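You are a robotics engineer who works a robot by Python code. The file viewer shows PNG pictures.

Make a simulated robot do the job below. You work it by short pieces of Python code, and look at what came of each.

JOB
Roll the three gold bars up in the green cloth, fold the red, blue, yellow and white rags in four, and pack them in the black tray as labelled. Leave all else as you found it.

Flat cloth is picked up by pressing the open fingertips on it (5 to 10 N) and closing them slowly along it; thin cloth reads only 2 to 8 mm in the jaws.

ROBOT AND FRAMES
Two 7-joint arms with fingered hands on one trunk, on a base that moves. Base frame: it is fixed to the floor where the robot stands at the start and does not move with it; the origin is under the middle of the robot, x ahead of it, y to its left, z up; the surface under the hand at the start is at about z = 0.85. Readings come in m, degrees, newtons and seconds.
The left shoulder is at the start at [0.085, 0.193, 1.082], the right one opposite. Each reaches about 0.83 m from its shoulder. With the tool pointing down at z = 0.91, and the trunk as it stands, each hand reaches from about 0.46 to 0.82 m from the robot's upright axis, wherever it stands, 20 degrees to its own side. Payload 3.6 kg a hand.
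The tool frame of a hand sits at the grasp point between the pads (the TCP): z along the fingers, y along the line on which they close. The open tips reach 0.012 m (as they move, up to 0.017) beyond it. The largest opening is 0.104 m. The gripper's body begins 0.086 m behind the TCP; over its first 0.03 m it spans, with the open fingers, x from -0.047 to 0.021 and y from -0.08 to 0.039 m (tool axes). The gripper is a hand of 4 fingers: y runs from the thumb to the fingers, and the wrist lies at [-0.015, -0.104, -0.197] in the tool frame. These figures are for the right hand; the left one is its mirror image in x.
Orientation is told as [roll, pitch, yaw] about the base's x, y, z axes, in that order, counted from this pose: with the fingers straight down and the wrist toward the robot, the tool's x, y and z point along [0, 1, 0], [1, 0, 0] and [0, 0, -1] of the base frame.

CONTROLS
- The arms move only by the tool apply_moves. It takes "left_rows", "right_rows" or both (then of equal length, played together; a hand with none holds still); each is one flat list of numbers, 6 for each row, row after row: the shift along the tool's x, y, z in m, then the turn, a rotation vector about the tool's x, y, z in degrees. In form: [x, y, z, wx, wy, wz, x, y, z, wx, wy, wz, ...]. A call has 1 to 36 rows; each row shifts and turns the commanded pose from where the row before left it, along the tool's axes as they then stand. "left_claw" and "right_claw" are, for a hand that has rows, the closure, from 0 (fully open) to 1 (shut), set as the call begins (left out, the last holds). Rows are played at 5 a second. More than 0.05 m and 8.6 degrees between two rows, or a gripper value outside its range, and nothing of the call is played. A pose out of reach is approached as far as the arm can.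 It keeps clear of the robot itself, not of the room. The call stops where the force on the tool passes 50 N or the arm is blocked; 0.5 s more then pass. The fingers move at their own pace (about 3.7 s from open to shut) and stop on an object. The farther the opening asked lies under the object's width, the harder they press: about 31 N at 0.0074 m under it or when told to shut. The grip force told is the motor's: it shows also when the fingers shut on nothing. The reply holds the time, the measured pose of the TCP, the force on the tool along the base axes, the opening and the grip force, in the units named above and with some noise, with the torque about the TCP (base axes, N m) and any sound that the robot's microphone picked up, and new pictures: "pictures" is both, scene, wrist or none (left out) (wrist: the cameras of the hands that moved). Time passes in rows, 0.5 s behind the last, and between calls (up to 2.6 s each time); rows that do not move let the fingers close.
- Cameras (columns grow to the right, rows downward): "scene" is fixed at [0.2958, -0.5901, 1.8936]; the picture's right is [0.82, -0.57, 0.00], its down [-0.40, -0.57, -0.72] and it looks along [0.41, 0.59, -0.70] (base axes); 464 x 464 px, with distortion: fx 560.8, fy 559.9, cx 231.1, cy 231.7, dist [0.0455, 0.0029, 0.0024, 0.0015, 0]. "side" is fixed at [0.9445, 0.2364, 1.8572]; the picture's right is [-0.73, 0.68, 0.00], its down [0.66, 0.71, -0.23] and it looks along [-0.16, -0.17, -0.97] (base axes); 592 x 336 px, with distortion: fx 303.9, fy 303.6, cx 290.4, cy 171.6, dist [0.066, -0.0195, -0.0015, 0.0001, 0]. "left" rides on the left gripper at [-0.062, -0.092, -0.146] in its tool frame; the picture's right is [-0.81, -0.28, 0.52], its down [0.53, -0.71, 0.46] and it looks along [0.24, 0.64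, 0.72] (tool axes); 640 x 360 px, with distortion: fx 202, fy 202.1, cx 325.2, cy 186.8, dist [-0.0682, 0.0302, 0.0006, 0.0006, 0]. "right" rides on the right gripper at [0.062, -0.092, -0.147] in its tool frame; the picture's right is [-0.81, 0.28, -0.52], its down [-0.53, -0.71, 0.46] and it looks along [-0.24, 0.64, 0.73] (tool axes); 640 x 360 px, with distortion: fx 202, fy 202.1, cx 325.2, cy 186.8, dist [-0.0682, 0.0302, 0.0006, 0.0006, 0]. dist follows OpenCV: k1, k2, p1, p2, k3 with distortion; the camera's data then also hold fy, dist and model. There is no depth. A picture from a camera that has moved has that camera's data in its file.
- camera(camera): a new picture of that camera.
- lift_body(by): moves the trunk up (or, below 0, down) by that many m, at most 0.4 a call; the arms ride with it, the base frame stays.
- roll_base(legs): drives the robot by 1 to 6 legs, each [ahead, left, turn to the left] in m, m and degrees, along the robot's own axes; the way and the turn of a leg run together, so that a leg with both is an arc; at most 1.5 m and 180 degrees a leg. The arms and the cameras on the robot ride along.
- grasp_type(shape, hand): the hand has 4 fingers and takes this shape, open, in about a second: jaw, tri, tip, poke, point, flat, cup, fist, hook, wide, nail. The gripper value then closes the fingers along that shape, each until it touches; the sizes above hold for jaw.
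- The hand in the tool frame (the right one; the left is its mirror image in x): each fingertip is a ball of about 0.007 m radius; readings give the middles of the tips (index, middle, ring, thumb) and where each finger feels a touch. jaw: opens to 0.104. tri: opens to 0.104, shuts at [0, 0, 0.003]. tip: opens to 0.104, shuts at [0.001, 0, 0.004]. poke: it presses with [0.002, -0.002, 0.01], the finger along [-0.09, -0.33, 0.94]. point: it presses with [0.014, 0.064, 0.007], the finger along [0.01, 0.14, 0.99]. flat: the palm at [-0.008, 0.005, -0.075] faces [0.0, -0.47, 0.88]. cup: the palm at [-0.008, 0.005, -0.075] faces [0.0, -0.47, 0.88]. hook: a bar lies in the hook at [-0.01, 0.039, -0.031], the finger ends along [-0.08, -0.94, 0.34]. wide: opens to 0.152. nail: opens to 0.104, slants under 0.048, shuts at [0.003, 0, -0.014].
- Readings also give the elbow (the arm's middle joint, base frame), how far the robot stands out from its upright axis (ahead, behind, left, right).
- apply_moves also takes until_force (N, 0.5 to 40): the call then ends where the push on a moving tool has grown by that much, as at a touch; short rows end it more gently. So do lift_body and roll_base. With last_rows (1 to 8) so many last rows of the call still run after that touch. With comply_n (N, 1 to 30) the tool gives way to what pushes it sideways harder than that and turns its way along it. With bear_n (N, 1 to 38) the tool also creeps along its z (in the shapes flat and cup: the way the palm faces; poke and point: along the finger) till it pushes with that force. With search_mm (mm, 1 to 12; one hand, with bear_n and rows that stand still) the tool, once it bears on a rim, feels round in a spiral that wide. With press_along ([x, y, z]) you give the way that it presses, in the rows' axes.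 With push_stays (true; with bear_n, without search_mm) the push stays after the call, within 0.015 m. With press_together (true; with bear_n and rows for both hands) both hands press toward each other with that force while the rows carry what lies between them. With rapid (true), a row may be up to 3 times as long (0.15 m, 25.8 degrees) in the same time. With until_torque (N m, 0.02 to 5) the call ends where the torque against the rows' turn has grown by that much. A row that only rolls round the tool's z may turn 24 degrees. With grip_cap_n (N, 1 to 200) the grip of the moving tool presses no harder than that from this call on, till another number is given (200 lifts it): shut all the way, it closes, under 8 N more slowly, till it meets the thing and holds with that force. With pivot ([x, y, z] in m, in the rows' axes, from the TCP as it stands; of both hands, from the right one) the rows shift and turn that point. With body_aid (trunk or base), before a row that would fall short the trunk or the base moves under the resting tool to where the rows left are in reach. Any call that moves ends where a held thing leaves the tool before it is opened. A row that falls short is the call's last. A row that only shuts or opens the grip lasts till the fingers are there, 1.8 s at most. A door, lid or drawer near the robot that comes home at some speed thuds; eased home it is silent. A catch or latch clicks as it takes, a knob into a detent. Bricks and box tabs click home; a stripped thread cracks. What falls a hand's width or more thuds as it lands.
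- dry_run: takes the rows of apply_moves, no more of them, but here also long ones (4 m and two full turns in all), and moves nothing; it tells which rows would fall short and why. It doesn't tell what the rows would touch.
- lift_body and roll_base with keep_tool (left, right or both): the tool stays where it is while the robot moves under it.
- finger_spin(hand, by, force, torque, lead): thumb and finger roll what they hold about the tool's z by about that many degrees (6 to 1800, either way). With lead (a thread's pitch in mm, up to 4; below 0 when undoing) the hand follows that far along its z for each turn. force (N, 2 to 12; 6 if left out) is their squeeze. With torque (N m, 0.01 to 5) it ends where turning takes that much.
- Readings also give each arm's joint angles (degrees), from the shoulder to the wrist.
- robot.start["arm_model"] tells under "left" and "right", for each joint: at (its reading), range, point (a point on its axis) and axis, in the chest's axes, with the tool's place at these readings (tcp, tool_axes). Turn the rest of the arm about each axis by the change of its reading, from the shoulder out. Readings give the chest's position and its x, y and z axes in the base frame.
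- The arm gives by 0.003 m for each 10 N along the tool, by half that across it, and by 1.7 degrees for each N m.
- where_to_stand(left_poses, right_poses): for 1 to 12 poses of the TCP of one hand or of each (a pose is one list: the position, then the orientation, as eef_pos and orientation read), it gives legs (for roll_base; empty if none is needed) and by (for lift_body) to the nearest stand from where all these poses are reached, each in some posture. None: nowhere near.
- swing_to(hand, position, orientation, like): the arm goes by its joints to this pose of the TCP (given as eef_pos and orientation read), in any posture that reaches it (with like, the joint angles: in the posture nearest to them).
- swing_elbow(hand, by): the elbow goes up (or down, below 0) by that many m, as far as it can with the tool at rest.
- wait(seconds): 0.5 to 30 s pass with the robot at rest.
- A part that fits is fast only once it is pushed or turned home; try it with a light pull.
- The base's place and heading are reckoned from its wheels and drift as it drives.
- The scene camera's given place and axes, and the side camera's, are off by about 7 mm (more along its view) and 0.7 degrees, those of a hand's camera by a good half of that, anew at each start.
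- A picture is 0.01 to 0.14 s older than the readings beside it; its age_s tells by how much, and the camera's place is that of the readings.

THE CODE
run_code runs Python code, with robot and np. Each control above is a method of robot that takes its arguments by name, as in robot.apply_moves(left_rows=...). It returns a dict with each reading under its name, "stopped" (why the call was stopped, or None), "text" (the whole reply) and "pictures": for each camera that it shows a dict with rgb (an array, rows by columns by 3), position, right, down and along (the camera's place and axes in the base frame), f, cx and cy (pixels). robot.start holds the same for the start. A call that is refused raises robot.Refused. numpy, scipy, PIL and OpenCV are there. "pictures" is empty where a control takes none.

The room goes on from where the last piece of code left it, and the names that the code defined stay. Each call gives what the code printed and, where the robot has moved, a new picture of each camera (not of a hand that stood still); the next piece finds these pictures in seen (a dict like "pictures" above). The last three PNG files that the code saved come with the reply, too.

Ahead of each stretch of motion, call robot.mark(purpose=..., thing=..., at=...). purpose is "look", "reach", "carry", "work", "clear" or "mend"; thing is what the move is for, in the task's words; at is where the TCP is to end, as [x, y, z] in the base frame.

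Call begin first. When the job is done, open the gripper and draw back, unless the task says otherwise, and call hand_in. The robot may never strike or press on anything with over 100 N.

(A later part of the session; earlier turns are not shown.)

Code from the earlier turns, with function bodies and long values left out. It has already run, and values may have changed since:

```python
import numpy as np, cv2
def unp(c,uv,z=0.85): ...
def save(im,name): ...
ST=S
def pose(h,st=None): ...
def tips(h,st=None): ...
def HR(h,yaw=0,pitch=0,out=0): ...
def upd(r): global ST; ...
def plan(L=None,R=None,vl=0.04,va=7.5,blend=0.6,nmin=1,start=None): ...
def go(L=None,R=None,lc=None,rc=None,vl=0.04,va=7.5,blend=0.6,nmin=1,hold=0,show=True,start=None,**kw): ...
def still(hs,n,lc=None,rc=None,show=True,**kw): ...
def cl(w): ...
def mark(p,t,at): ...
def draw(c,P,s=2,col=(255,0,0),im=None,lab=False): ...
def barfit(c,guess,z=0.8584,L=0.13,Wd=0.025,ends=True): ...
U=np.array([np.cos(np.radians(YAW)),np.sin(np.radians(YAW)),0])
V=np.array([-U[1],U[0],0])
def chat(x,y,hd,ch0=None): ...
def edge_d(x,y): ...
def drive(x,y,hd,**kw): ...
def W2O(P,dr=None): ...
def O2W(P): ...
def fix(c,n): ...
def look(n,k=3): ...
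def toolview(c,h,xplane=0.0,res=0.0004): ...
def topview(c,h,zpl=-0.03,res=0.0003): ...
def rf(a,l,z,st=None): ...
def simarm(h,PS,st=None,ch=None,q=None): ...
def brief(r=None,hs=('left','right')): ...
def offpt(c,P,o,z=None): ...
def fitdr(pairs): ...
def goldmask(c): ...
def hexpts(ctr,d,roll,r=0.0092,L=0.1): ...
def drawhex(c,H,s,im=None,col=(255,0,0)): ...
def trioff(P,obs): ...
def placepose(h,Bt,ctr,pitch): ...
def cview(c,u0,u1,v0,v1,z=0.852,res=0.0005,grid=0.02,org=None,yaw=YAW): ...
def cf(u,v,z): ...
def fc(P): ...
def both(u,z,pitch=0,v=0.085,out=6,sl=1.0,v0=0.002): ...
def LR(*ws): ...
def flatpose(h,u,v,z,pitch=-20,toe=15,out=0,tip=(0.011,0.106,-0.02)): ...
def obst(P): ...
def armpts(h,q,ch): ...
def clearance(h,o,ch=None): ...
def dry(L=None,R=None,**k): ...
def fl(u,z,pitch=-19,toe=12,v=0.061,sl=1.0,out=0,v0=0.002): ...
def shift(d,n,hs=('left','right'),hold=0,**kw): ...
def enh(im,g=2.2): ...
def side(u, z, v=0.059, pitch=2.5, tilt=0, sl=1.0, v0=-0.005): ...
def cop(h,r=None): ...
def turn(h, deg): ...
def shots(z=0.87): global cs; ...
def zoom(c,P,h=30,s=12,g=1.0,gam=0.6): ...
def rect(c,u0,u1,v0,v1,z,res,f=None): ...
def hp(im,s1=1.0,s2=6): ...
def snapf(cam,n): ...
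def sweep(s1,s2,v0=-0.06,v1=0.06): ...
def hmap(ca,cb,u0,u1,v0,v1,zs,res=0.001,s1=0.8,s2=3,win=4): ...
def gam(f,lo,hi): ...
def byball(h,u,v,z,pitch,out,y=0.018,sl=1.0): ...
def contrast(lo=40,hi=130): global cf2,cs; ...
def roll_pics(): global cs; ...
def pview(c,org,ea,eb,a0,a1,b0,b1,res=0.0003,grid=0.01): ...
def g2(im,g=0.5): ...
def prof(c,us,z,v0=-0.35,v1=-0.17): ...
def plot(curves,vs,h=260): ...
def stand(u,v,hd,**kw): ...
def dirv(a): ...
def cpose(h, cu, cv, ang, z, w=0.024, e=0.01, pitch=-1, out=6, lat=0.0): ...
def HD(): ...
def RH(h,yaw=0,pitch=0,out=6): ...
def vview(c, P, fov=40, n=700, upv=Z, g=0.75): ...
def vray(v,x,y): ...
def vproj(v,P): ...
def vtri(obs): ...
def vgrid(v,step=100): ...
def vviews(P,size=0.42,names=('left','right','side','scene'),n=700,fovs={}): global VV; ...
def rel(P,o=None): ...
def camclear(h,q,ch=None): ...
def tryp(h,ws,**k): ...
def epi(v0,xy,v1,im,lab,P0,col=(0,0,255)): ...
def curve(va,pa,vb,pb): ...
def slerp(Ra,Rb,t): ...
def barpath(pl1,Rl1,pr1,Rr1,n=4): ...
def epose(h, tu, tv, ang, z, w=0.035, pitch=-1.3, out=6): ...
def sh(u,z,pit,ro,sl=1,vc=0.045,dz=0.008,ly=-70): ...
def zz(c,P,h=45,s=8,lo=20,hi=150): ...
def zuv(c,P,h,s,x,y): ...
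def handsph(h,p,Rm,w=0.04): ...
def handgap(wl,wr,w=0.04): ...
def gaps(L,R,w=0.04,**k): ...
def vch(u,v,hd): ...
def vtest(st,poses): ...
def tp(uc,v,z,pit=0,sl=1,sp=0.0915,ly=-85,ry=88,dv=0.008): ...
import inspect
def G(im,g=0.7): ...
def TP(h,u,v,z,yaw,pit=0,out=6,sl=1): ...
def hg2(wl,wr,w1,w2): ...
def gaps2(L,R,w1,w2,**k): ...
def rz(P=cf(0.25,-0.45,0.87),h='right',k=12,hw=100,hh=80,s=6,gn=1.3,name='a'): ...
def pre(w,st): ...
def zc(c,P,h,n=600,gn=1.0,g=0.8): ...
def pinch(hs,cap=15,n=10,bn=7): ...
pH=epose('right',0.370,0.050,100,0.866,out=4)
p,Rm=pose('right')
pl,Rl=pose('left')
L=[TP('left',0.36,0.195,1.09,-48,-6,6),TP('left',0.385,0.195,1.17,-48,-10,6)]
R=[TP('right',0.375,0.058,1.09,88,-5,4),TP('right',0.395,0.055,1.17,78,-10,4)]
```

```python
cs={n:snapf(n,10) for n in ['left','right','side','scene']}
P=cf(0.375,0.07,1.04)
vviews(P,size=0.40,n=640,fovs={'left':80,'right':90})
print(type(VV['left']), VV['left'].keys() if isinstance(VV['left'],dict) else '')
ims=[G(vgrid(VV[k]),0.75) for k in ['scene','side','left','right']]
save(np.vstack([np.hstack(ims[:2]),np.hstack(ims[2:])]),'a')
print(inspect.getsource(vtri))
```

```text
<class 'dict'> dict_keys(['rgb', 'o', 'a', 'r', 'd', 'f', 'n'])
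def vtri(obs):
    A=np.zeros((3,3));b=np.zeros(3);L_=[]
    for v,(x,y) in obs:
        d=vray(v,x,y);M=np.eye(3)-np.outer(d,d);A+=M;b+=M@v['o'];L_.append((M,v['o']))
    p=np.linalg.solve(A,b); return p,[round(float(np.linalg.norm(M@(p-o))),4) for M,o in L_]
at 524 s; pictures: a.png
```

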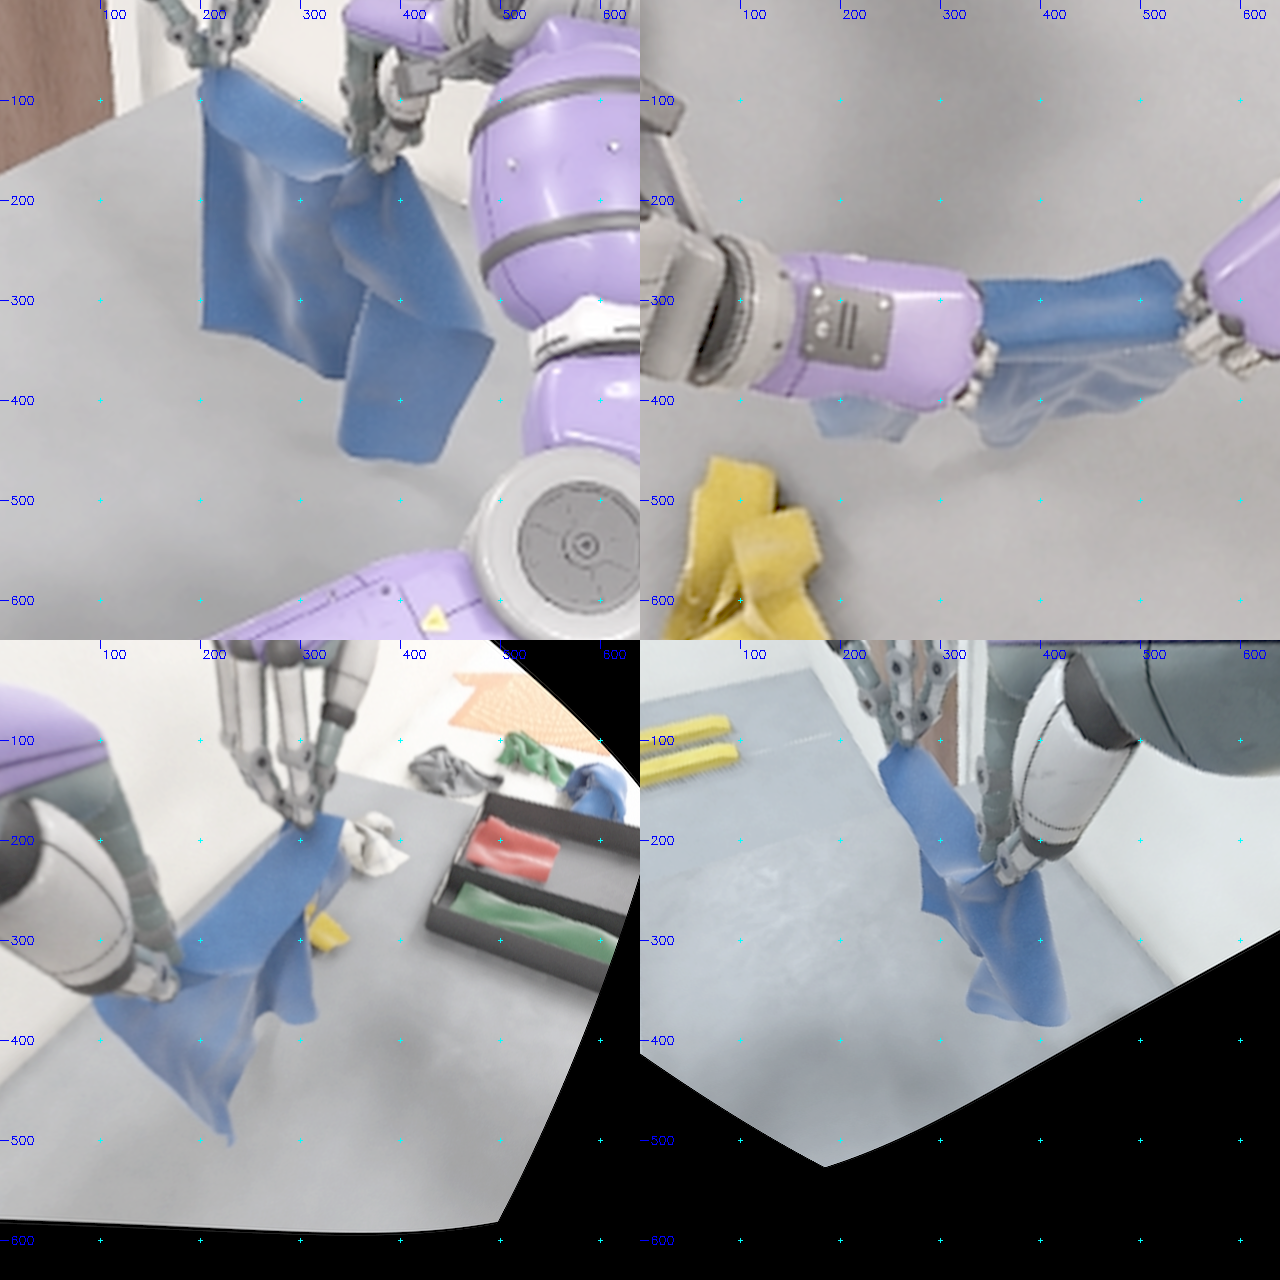

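```python
def vt(**k):
    p,e=vtri([(VV[n],xy) for n,xy in k.items()]); return fc(p).round(3),e
print('D',vt(scene=(203,328),left=(232,503),right=(282,272)))
print('S',vt(scene=(493,342),right=(425,385)))
print('Bp',vt(scene=(350,262),right=(322,306)))
print('billow',vt(scene=(342,452),left=(316,381),right=(328,368)))
print('C',vt(scene=(440,461),side=(185,436)),vt(scene=(440,461),right=(375,378)))
print('bil2',vt(scene=(342,378),side=(360,446)))
```

```text
D (array([0.385, 0.214, 0.928]), [0.005, 0.0024, 0.0033])
S (array([ 0.427, -0.024,  1.053]), [0.0044, 0.0044])
Bp (array([0.367, 0.041, 1.113]), [0.0047, 0.0047])
billow (array([0.384, 0.063, 0.918]), [0.0039, 0.0023, 0.0025])
C (array([ 0.423, -0.016,  0.947]), [0.0153, 0.0153]) (array([0.436, 0.026, 0.907]), [0.0052, 0.0052])
bil2 (array([0.438, 0.102, 0.926]), [0.0119, 0.0119])
at 524 s; pictures: none, as the robot has not moved
```

```python
def setw():
    global WO,WY,WA,WL
    x,y,h=ST['robot x, y, heading']; WO=np.array([x,y,0.]); WY=h; WA=np.array([np.cos(np.radians(h)),np.sin(np.radians(h)),0]); WL=np.array([-WA[1],WA[0],0])
def cw(a,l,z): return WO+a*WA+l*WL+[0,0,z]
def fw(P): P=np.array(P)-WO; return np.array([P@WA,P@WL,P[2]])
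def TW(h,a,l,z,yaw,pit=0,out=6,sl=1): return (cw(a,l,z),HR(h,WY+yaw,pit,out),sl)
def wview(c,a0,a1,l0,l1,z=0.853,res=0.0005,grid=0.02,g=0.8): return G(cview(c,a0,a1,l0,l1,z=z,res=res,grid=grid,org=WO,yaw=WY),g)
def wpose(h,ta,tl,ang,z=0.866,w=0.035,pitch=-1.3,out=6):
    d=np.array([np.cos(np.radians(ang)),np.sin(np.radians(ang))])*(w/2+0.007); return TW(h,ta+d[0],tl+d[1],z,ang,pitch,out)
setw(); print(fw(pose('left')[0]),fw(pose('right')[0]),WY)
def hh(a,z,pit,sl=1,ry=66): return TW('left',a,0.078,z,-60,pit,6,sl),TW('right',a-0.008,-0.061,z,ry,pit,4,sl)
L,R=LR(hh(0.49,1.155,-6),hh(0.45,1.125,-3,0.6),hh(0.465,1.09,-3,0.6),hh(0.55,1.015,-5,0.7),hh(0.63,0.95,-8,0.7,60),hh(0.675,0.905,-10,0.7,55))
ok=dry(L,R); print(min(gaps2(L,R,0,0)))
if ok:
    mark('work','blue rag',L[-1][0]); r=go(L,R,vl=0.028,hold=1)
    cs={n:snapf(n,8) for n in ['left','right','side','scene']}
    save(np.hstack([wview(cs[n],0.38,0.76,-0.18,0.18,res=0.0006) for n in ['side','scene']]),'a')
```

```text
[0.6061 0.0653 1.1697] [ 0.5855 -0.0733  1.17  ] 21.5
20 rows: every row is in reach
   left low elbow [0.462 0.486 1.05 ] end q [ 94.  20. -47.  51.  87. -68. -45.] err 0.0 clear (np.float64(0.14), 'bulb', 'table', 19)
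   right low elbow [ 0.702 -0.1    1.084] end q [102.  30. -73.  65.  99. -50. -31.] err 0.0 clear (np.float64(0.105), 'bulb', 'tray', 19)
   arm to arm (np.float64(0.221), 'cam', 'cam', 6)
0.052
t 529.3 stopped: None
  left [0.8526 0.3893 0.9044] [ -6.1  -9.9 -38.5] F [0.3, -0.2, -0.3] w 0.0 g 14.7 elb [0.483, 0.462, 1.05]
  right [0.8968 0.2575 0.9049] [ 4.2 -9.8 76.9] F [-0.6, 0.2, 0.6] w 0.0 g 15.0 elb [0.701, -0.098, 1.082]
at 529 s; pictures: scene, right, left, side, a.png
```

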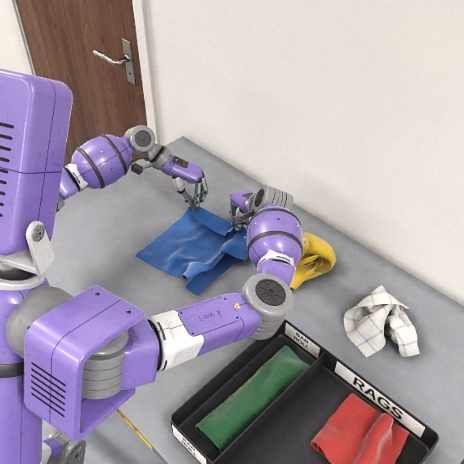

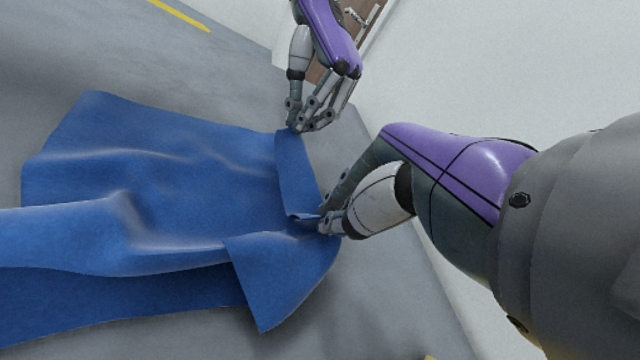

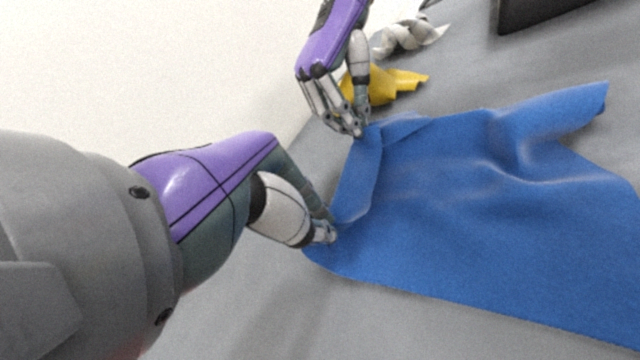

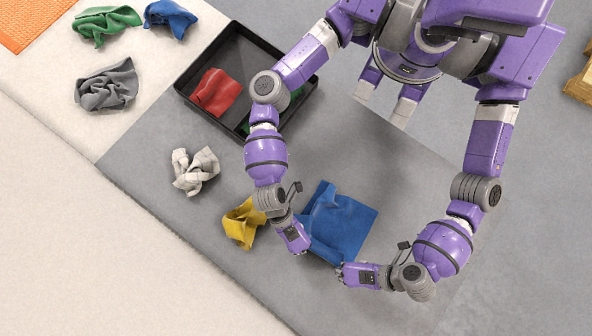

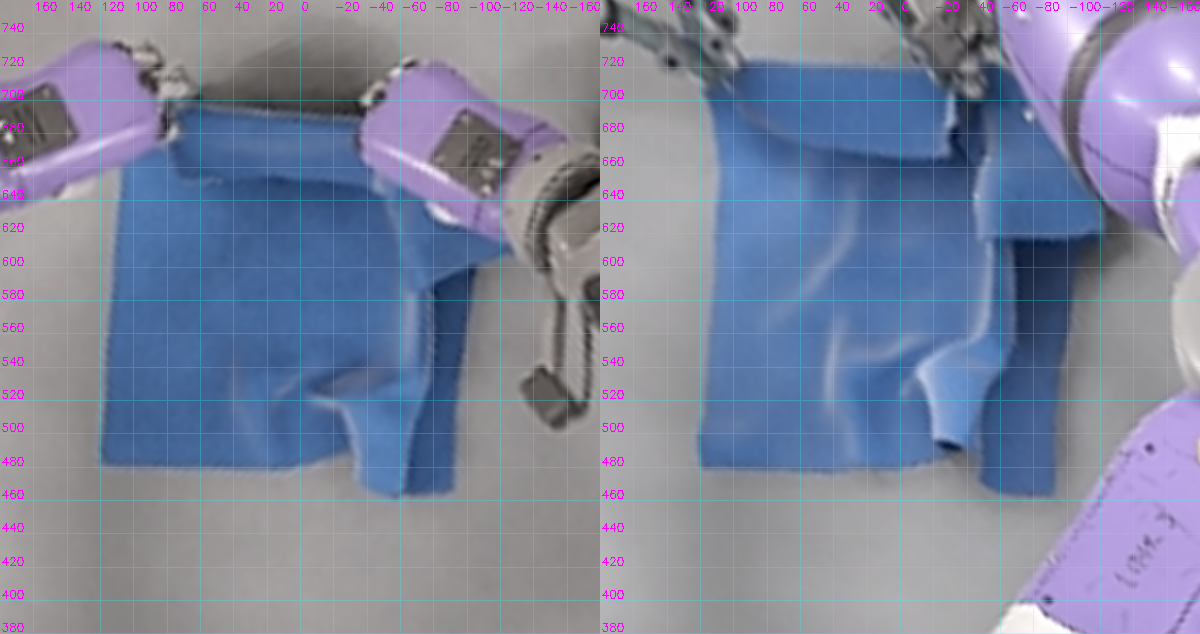

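```python
mark('clear','blue rag',pose('left')[0]); r=still(('left','right'),4,lc=cl(0.035),rc=cl(0.035),show=False)
pD=wpose('left',0.491,0.108,-82); pC=wpose('right',0.476,-0.081,84,pitch=-1.3,out=4)
L=[TW('left',0.668,0.09,0.945,-60,-10,6),TW('left',0.53,0.10,0.95,-76,-4,6),(pD[0]+[0,0,0.05],pD[1],1)]
R=[TW('right',0.662,-0.07,0.945,55,-10,4),TW('right',0.53,-0.075,0.955,76,-10,4),TW('right',0.478,-0.062,0.93,84,-16,4)]
ok=dry(L,R); g=gaps2(L,R,0.035,0.035); print(min(g))
if ok and min(g)>0.012:
    mark('reach','blue rag',pD[0]); r=go(L,R,vl=0.035,hold=1)
    cs={n:snapf(n,8) for n in ['left','right','side','scene']}
    save(np.vstack([wview(cs[n],0.43,0.58,-0.16,0.16,res=0.0003,grid=0.01) for n in ['left','right']]),'a')
```

```text
9 rows: every row is in reach
   left low elbow [0.397 0.521 1.022] end q [ 83.  37. -47.  97.  90. -82. -33.] err 0.0 clear (np.float64(0.115), 'elbow', 'table', 8)
   right low elbow [ 0.667 -0.215  1.071] end q [ 92.  51. -67. 103. 112. -56. -45.] err 0.0 clear (np.float64(0.097), 'bulb', 'tray', 8)
   arm to arm (np.float64(0.232), 'cam', 'cam', 0)
0.045
t 533.3 stopped: None
  left [0.684  0.3276 0.9166] [ -6.2  -1.3 -60.2] F [0.2, 0.3, -0.2] w 0.035 g 0.2 elb [0.397, 0.523, 1.024]
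  right [0.7216 0.1861 0.9292] [  3.7 -15.8 105.6] F [-0.3, -0.2, 0.4] w 0.0361 g 0.1 elb [0.667, -0.217, 1.074]
at 533 s; pictures: scene, right, left, side, a.png
```

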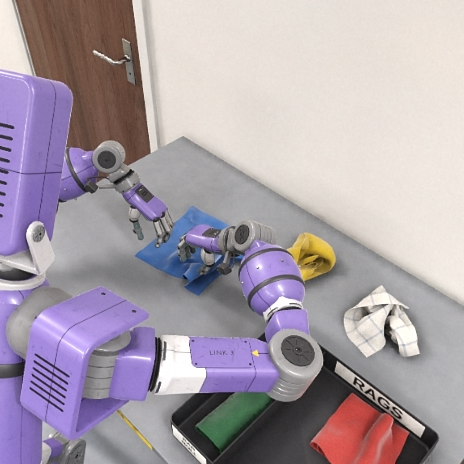

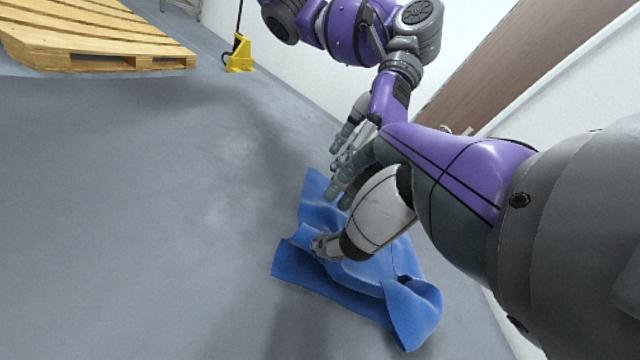

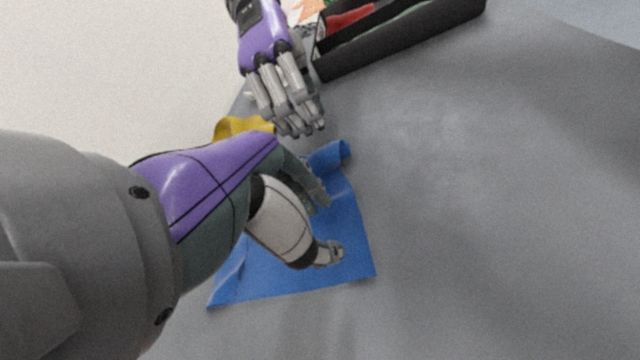

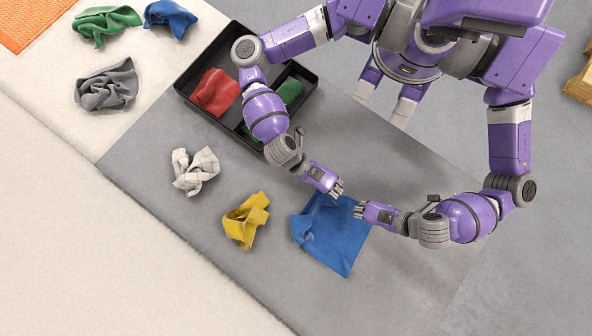

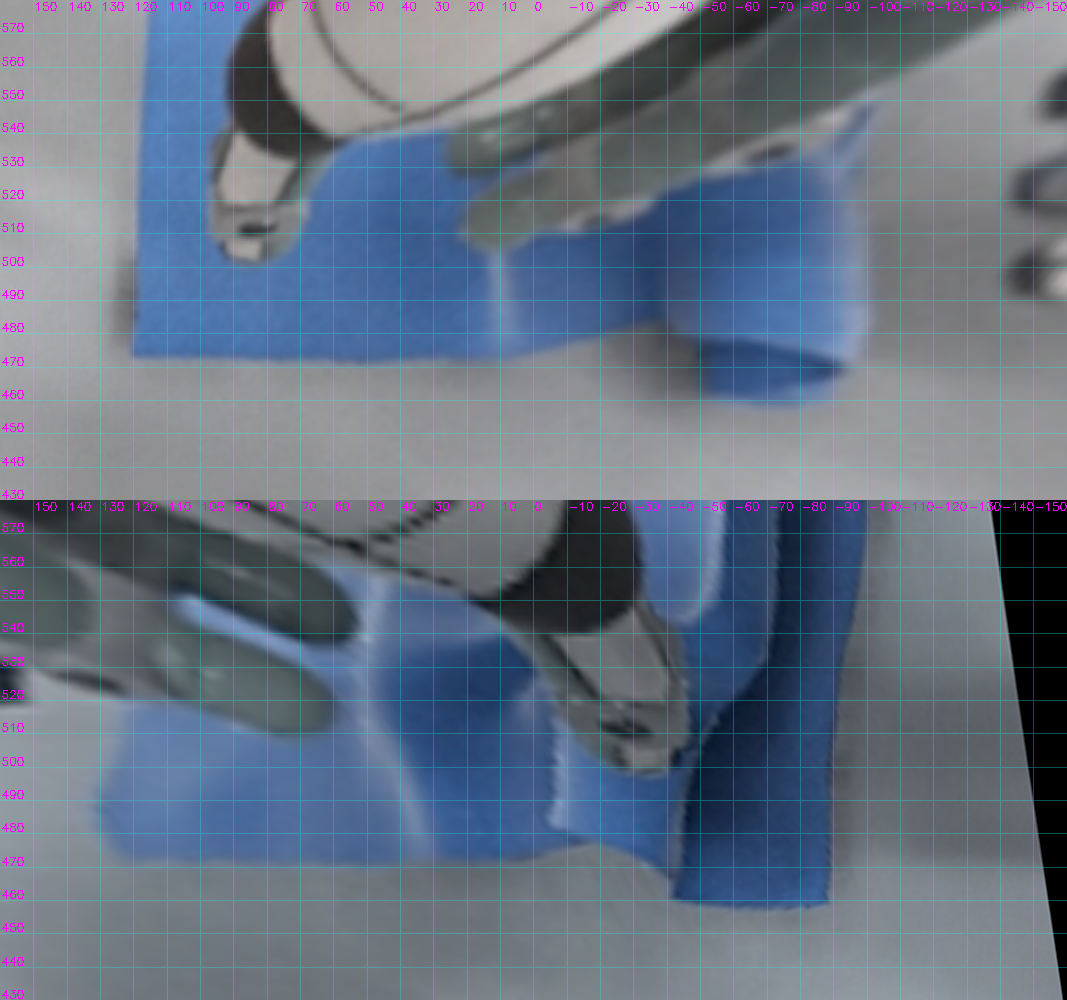

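```python
def thumbpose(h,ta,tl,tz,ang,pit,out,w=0.035):
    Rm=HR(h,WY+ang,pit,out); return (cw(ta,tl,tz)-Rm@np.array([0,-(w/2+0.0075),0.0027]),Rm,1)
pD=wpose('left',0.486,0.108,-85); pC=thumbpose('right',0.472,-0.078,0.863,85,-17,4)
L=[(pD[0]+[0,0,0.02],pD[1],1),(pD[0]+[0,0,0.001],pD[1],1)]; R=[(pC[0]+[0,0,0.025],pC[1],1),pC]
ok=dry(L,R); print(gaps2(L,R,0.035,0.035))
if ok:
    mark('reach','blue rag',pD[0]); r=go(L,R,vl=0.018,show=False)
    r=still(('left','right'),5,bear_n=6,push_stays=True)
    print([fw(p).round(3) for p in tips('right')])
    r=still(('left',),10,lc=1.0,grip_cap_n=15,bear_n=7)
    p,Rm=pose('left'); L=[(p+[0,0,0.012],Rm,1),(p+[0,0,0.018]+WL*0.04,Rm,1)]
    mark('work','blue rag',L[-1][0]); r=go(L=L,vl=0.01,hold=1,until_force=3); brief()
    cs={n:snapf(n,8) for n in ['left','right','side','scene']}
    o=rz(P=cw(0.48,-0.03,0.86),hw=80,hh=80,s=6,gn=1.2,k=8,name='b')
```

```text
5 rows: every row is in reach
   left low elbow [0.388 0.516 1.005] end q [ 79.  37. -50.  95.  89. -78. -40.] err 0.0002 clear (np.float64(0.098), 'elbow', 'table', 4)
   right low elbow [ 0.661 -0.21   1.047] end q [ 86.  49. -70. 100. 112. -51. -53.] err 0.0003 clear (np.float64(0.053), 'bulb', 'tray', 4)
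   arm to arm (np.float64(0.247), 'j7', 'j7', 3)
[0.046, 0.043, 0.04, 0.04, 0.04]
t 536.4 stopped: None
  left [0.6781 0.3256 0.8634] [ -5.6  -1.  -63.5] F [-0.2, 0.3, 6.3] w 0.0354 g 0.1 elb [0.387, 0.517, 1.006]
  right [0.7151 0.1944 0.8696] [  4.1 -17.  106.7] F [-0.5, -1.6, 7.9] w 0.035 g 0.1 elb [0.66, -0.206, 1.043]
     left_mean force : [0.11, 0.37, 4.18]
     left_still pressing with : 6
     right_mean force : [-0.23, -0.85, 4.32]
     right_still pressing with : 6
[array([ 0.47 , -0.027,  0.873]), array([ 0.487, -0.029,  0.872]), array([ 0.504, -0.03 ,  0.875]), array([ 0.472, -0.074,  0.86 ])]
t 540.9 stopped: None
  left [0.678  0.3255 0.8634] [ -5.6  -1.2 -63.5] F [-0.6, 0.9, 8.2] w 0.0 g 15.3 elb [0.387, 0.517, 1.006]
     left_mean force : [-0.51, 0.79, 7.18]
     right_mean force : [-0.53, -0.83, 5.64]
     right_still pressing with : 6
t 541.9 stopped: stopped in row 2 (left hand): the force on the tool changed by as much as was asked; the commanded pose now lies on the row's line, as far along as the tool got
  left [0.6776 0.3256 0.864 ] [ -5.8  -1.1 -63.5] F [0.3, -0.2, 1.5] w 0.0 g 14.6 elb [0.387, 0.517, 1.006]
     right_still pressing with : 6
t 541.9 stopped: stopped in row 2 (left hand): the force on the tool changed by as much as was asked; the commanded pose now lies on the row's line, as far along as the tool got
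  left [0.6776 0.3256 0.864 ] [ -5.8  -1.1 -63.5] F [0.3, -0.2, 1.5] w 0.0 g 14.6 elb [0.387, 0.517, 1.006]
  right [0.7147 0.1949 0.866 ] [  4.2 -17.1 106.7] F [-0.7, -0.8, 5.5] w 0.0235 g 0.7 elb [0.66, -0.206, 1.041]
     right_still pressing with : 6
right cam [ 0.2487 -0.0866  0.9778] crop 250 129 6
at 542 s; pictures: scene, right, left, side, b.png
```

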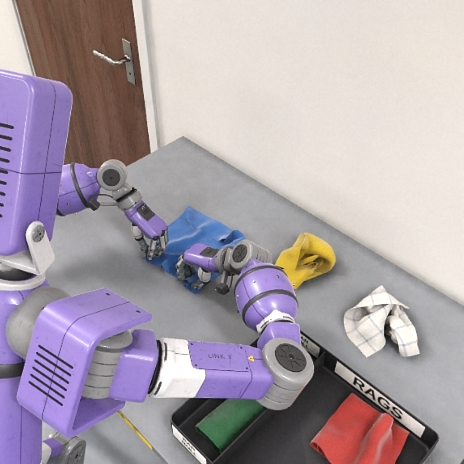

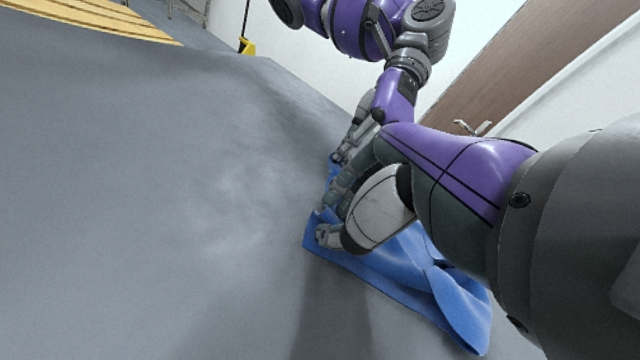

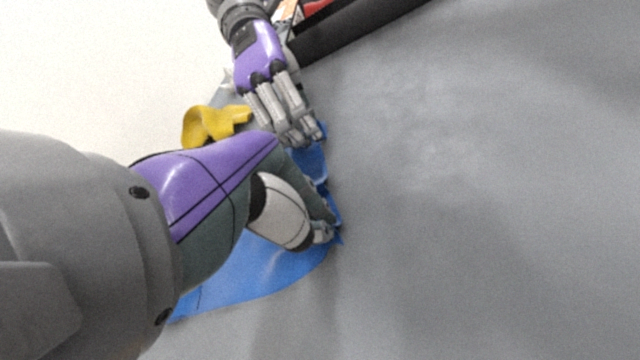

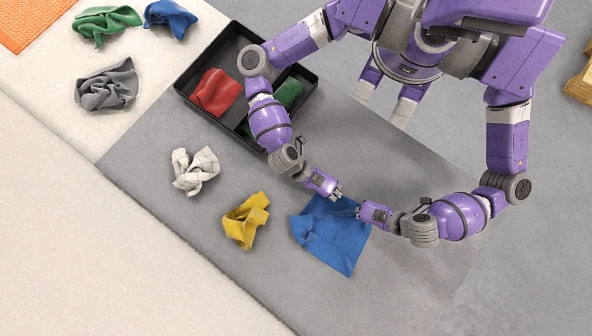

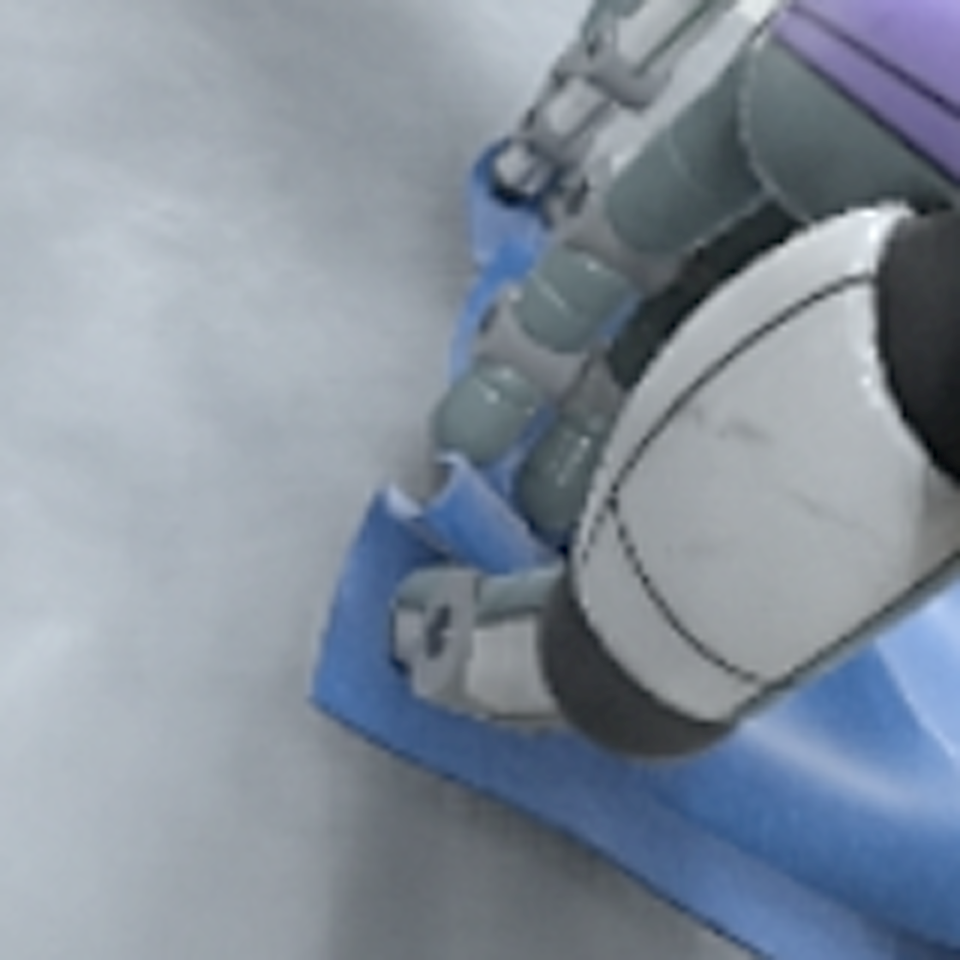

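```python
p,Rm=pose('left'); L=[(p+[0,0,0.012],Rm,1),(p+[0,0,0.018]+WL*0.037,Rm,1)]
mark('work','blue rag',L[-1][0]); r=go(L=L,vl=0.012,hold=2); brief()
print([fw(p).round(3) for p in tips('right')])
o=rz(P=cw(0.48,-0.03,0.86),hw=80,hh=80,s=6,gn=1.2,k=8,name='b')
```

```text
t 544.1 stopped: None
  left [0.664  0.3604 0.8813] [ -5.8  -1.2 -63.5] F [0.3, -0.3, 0.0] w 0.0 g 15.4 elb [0.37, 0.532, 1.017]
     left_mean force : [0.39, -0.16, -0.11]
     right_mean force : [-0.76, -0.96, 5.95]
     right_still pressing with : 6
t 544.1 stopped: None
  left [0.664  0.3604 0.8813] [ -5.8  -1.2 -63.5] F [0.3, -0.3, 0.0] w 0.0 g 15.4 elb [0.37, 0.532, 1.017]
  right [0.7148 0.1949 0.8659] [  4.2 -17.1 106.7] F [-0.9, -0.9, 5.9] w 0.0235 g 0.3 elb [0.66, -0.206, 1.041]
     left_mean force : [0.39, -0.16, -0.11]
     right_mean force : [-0.76, -0.96, 5.95]
     right_still pressing with : 6
[array([ 0.47 , -0.033,  0.868]), array([ 0.486, -0.035,  0.866]), array([ 0.502, -0.041,  0.868]), array([ 0.472, -0.067,  0.86 ])]
right cam [ 0.2488 -0.0866  0.9778] crop 250 129 6
at 544 s; pictures: scene, left, side, b.png
```

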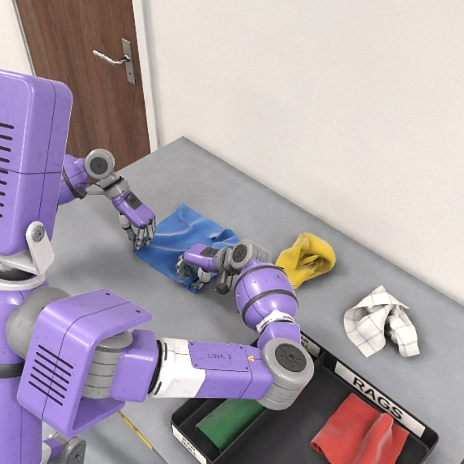

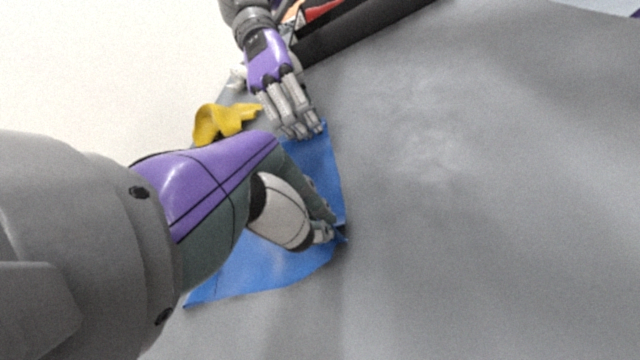

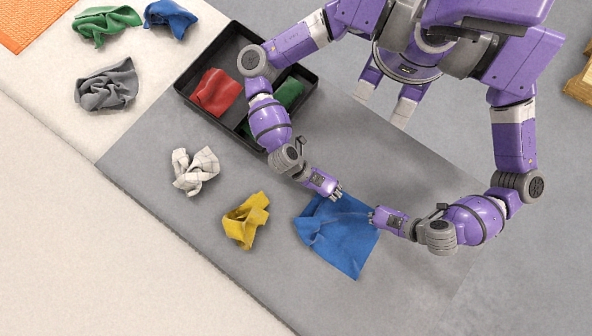

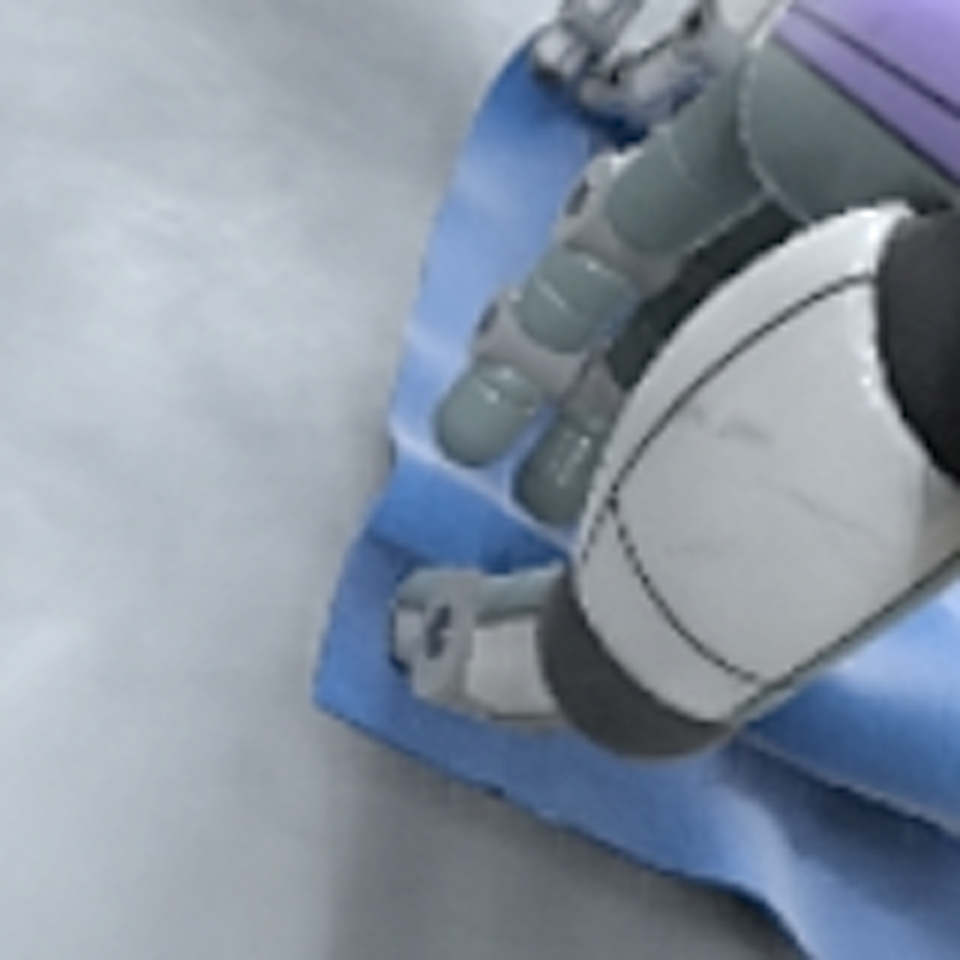

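```python
c,x0,y0=o; Cc=fw(np.array(unp(c,(x0+315/6,y0+705/6),0.8525)).ravel()); print(Cc)
pC=wpose('right',Cc[0]+0.0125,Cc[1]+0.0125,86,out=5)
pl,Rl=pose('left')
L=[(pl-WL*0.012,Rl,1)]; R=[(pC[0]+[0,0,0.005]+WL*0.002,slerp(pose('right')[1],pC[1],0.6),1),(pC[0]+[0,0,0.0005],pC[1],1)]
mark('reach','blue rag',pC[0]); r=go(L,R,vl=0.01,va=5)
print([fw(p).round(3) for p in tips('right')])
r=pinch(('right',))
r=shift([0,0,0.05],3,hold=2)
print(fw(pose('left')[0]),fw(pose('right')[0]))
o=rz(P=cw(0.48,-0.03,0.90),hw=80,hh=80,s=6,gn=1.2,k=8,name='b')
```

```text
[ 0.4602 -0.0802  0.8525]
t 546.0 stopped: None
  left [0.6684 0.3496 0.8814] [ -5.8  -1.1 -63.5] F [0.3, 0.0, -0.2] w 0.0 g 15.2 elb [0.376, 0.528, 1.015]
  right [0.7115 0.2039 0.8634] [  4.9  -1.7 107.3] F [-0.3, -0.2, 0.3] w 0.0354 g 0.1 elb [0.684, -0.167, 1.063]
[array([ 0.469, -0.017,  0.861]), array([ 0.487, -0.019,  0.859]), array([ 0.503, -0.019,  0.862]), array([ 0.472, -0.067,  0.859])]
t 551.3 stopped: None
  right [0.711  0.2039 0.8628] [  4.6  -1.6 107.3] F [0.2, 0.1, 7.7] w 0.0 g 14.7 elb [0.684, -0.167, 1.063]
     left_mean force : [0.39, -0.6, -0.27]
     right_mean force : [-0.37, -0.21, 6.75]
t 552.7 stopped: None
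  left [0.6684 0.3494 0.9315] [ -5.8  -1.1 -63.5] F [0.3, -0.2, -0.2] w 0.0 g 15.5 elb [0.386, 0.533, 1.033]
  right [0.7109 0.2039 0.9097] [  4.8  -1.5 107.3] F [-0.7, 0.2, 0.1] w 0.0 g 14.9 elb [0.689, -0.167, 1.081]
     left_mean force : [0.22, -0.24, -0.15]
     right_mean force : [-0.77, 0.28, 0.18]
[0.4878 0.1088 0.9315] [ 0.474  -0.0422  0.9097]
right cam [ 0.2445 -0.0427  1.0543] crop 251 134 6
at 553 s; pictures: scene, right, left, side, b.png
```

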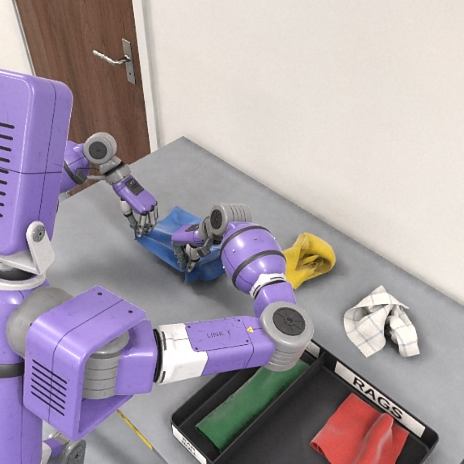

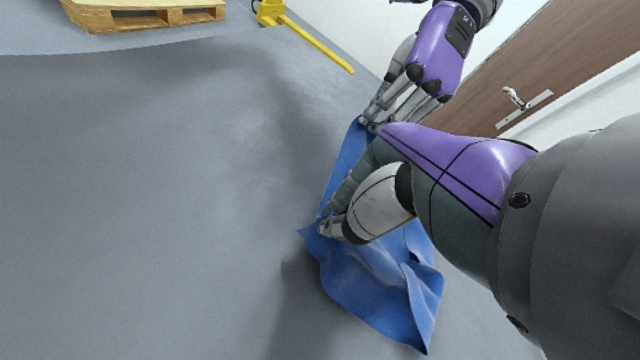

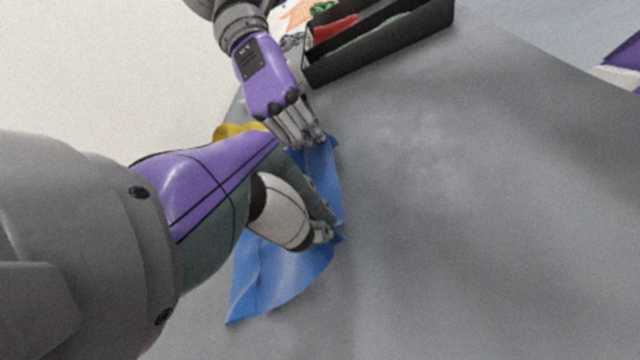

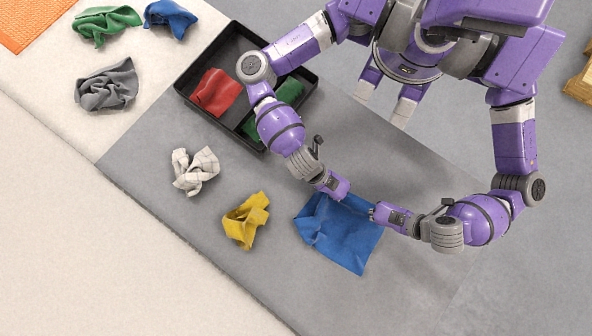

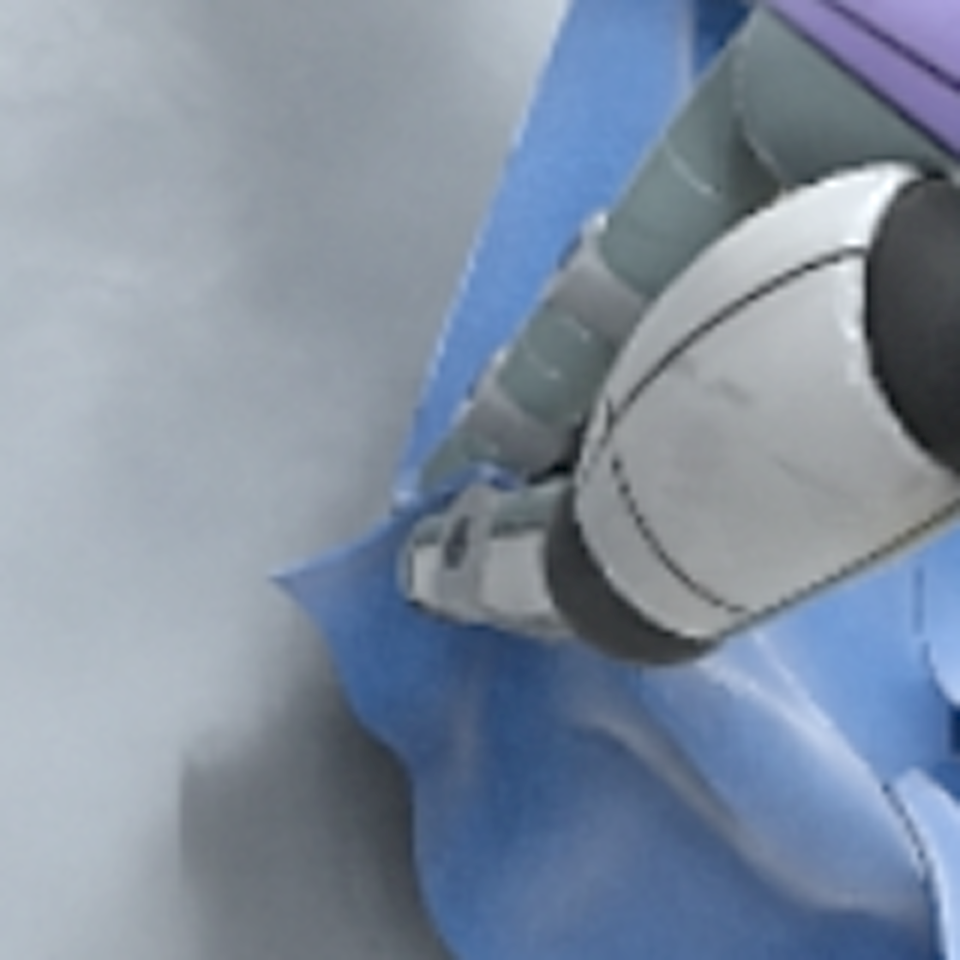

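```python
SP=0.1515; LC=0.03
def hs(a,z,pit=-3,sl=1,ly=-80,ry=80,sp=None,lc=None,da=0.0,dz=0.0):
    sp=sp or SP; lc=LC if lc is None else lc
    return TW('left',a+da,lc+sp/2,z+dz,ly,pit,6,sl),TW('right',a,lc-sp/2,z,ry,pit,5,sl)
L,R=LR(hs(0.50,1.0,-2,ly=-83,ry=84,da=0.005),hs(0.50,1.10,-5),hs(0.48,1.165,-7))
ok=dry(L,R); print(min(gaps2(L,R,0,0))); print(vtest((-0.185,0,12.2),{'left':L,'right':R}))
if ok:
    mark('work','blue rag',L[-1][0]); r=go(L,R,vl=0.03,hold=3)
    r=upd(robot.wait(seconds=1.0))
    cs={n:snapf(n,6) for n in ['left','right','side','scene']}
    vviews(cw(0.49,0.03,1.04),size=0.42,n=640,fovs={'left':90,'right':90})
    ims=[G(vgrid(VV[k]),0.75) for k in ['scene','side','left','right']]
    save(np.vstack([np.hstack(ims[:2]),np.hstack(ims[2:])]),'a')
```

```text
10 rows: every row is in reach
   left low elbow [0.386 0.533 1.034] end q [110.  37. -38.  92. 108. -98. -17.] err 0.0003 clear (np.float64(0.127), 'elbow', 'table', 0)
   right low elbow [ 0.689 -0.167  1.082] end q [123.  40. -61.  94. 116. -81. -17.] err 0.0 clear (np.float64(0.114), 'elbow', 'tray', 0)
   arm to arm (np.float64(0.222), 'j7', 'j7', 0)
0.061
{'left': ('err 0.000/0', 'cam', np.float64(0.017), (np.float64(0.156), 'elbow', 'table', 0), array([109.,  38., -37.,  94., 109., -98., -17.])), 'right': ('err 0.000/0', 'cam', np.float64(0.039), (np.float64(0.153), 'elbow', 'tray', 0), array([123.,  39., -61.,  96., 115., -81., -15.]))}
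t 555.8 stopped: None
  left [0.6621 0.3447 1.1649] [ -6.3  -7.  -58.5] F [0.0, -0.2, -0.3] w 0.0 g 14.7 elb [0.432, 0.535, 1.14]
  right [0.7185 0.203  1.1645] [  5.1  -7.  101.5] F [-0.7, -0.1, -0.1] w 0.0 g 14.7 elb [0.702, -0.15, 1.193]
     left_mean force : [0.09, -0.14, -0.31]
     right_mean force : [-0.61, -0.11, -0.01]
at 559 s; pictures: scene, right, left, side, a.png
```

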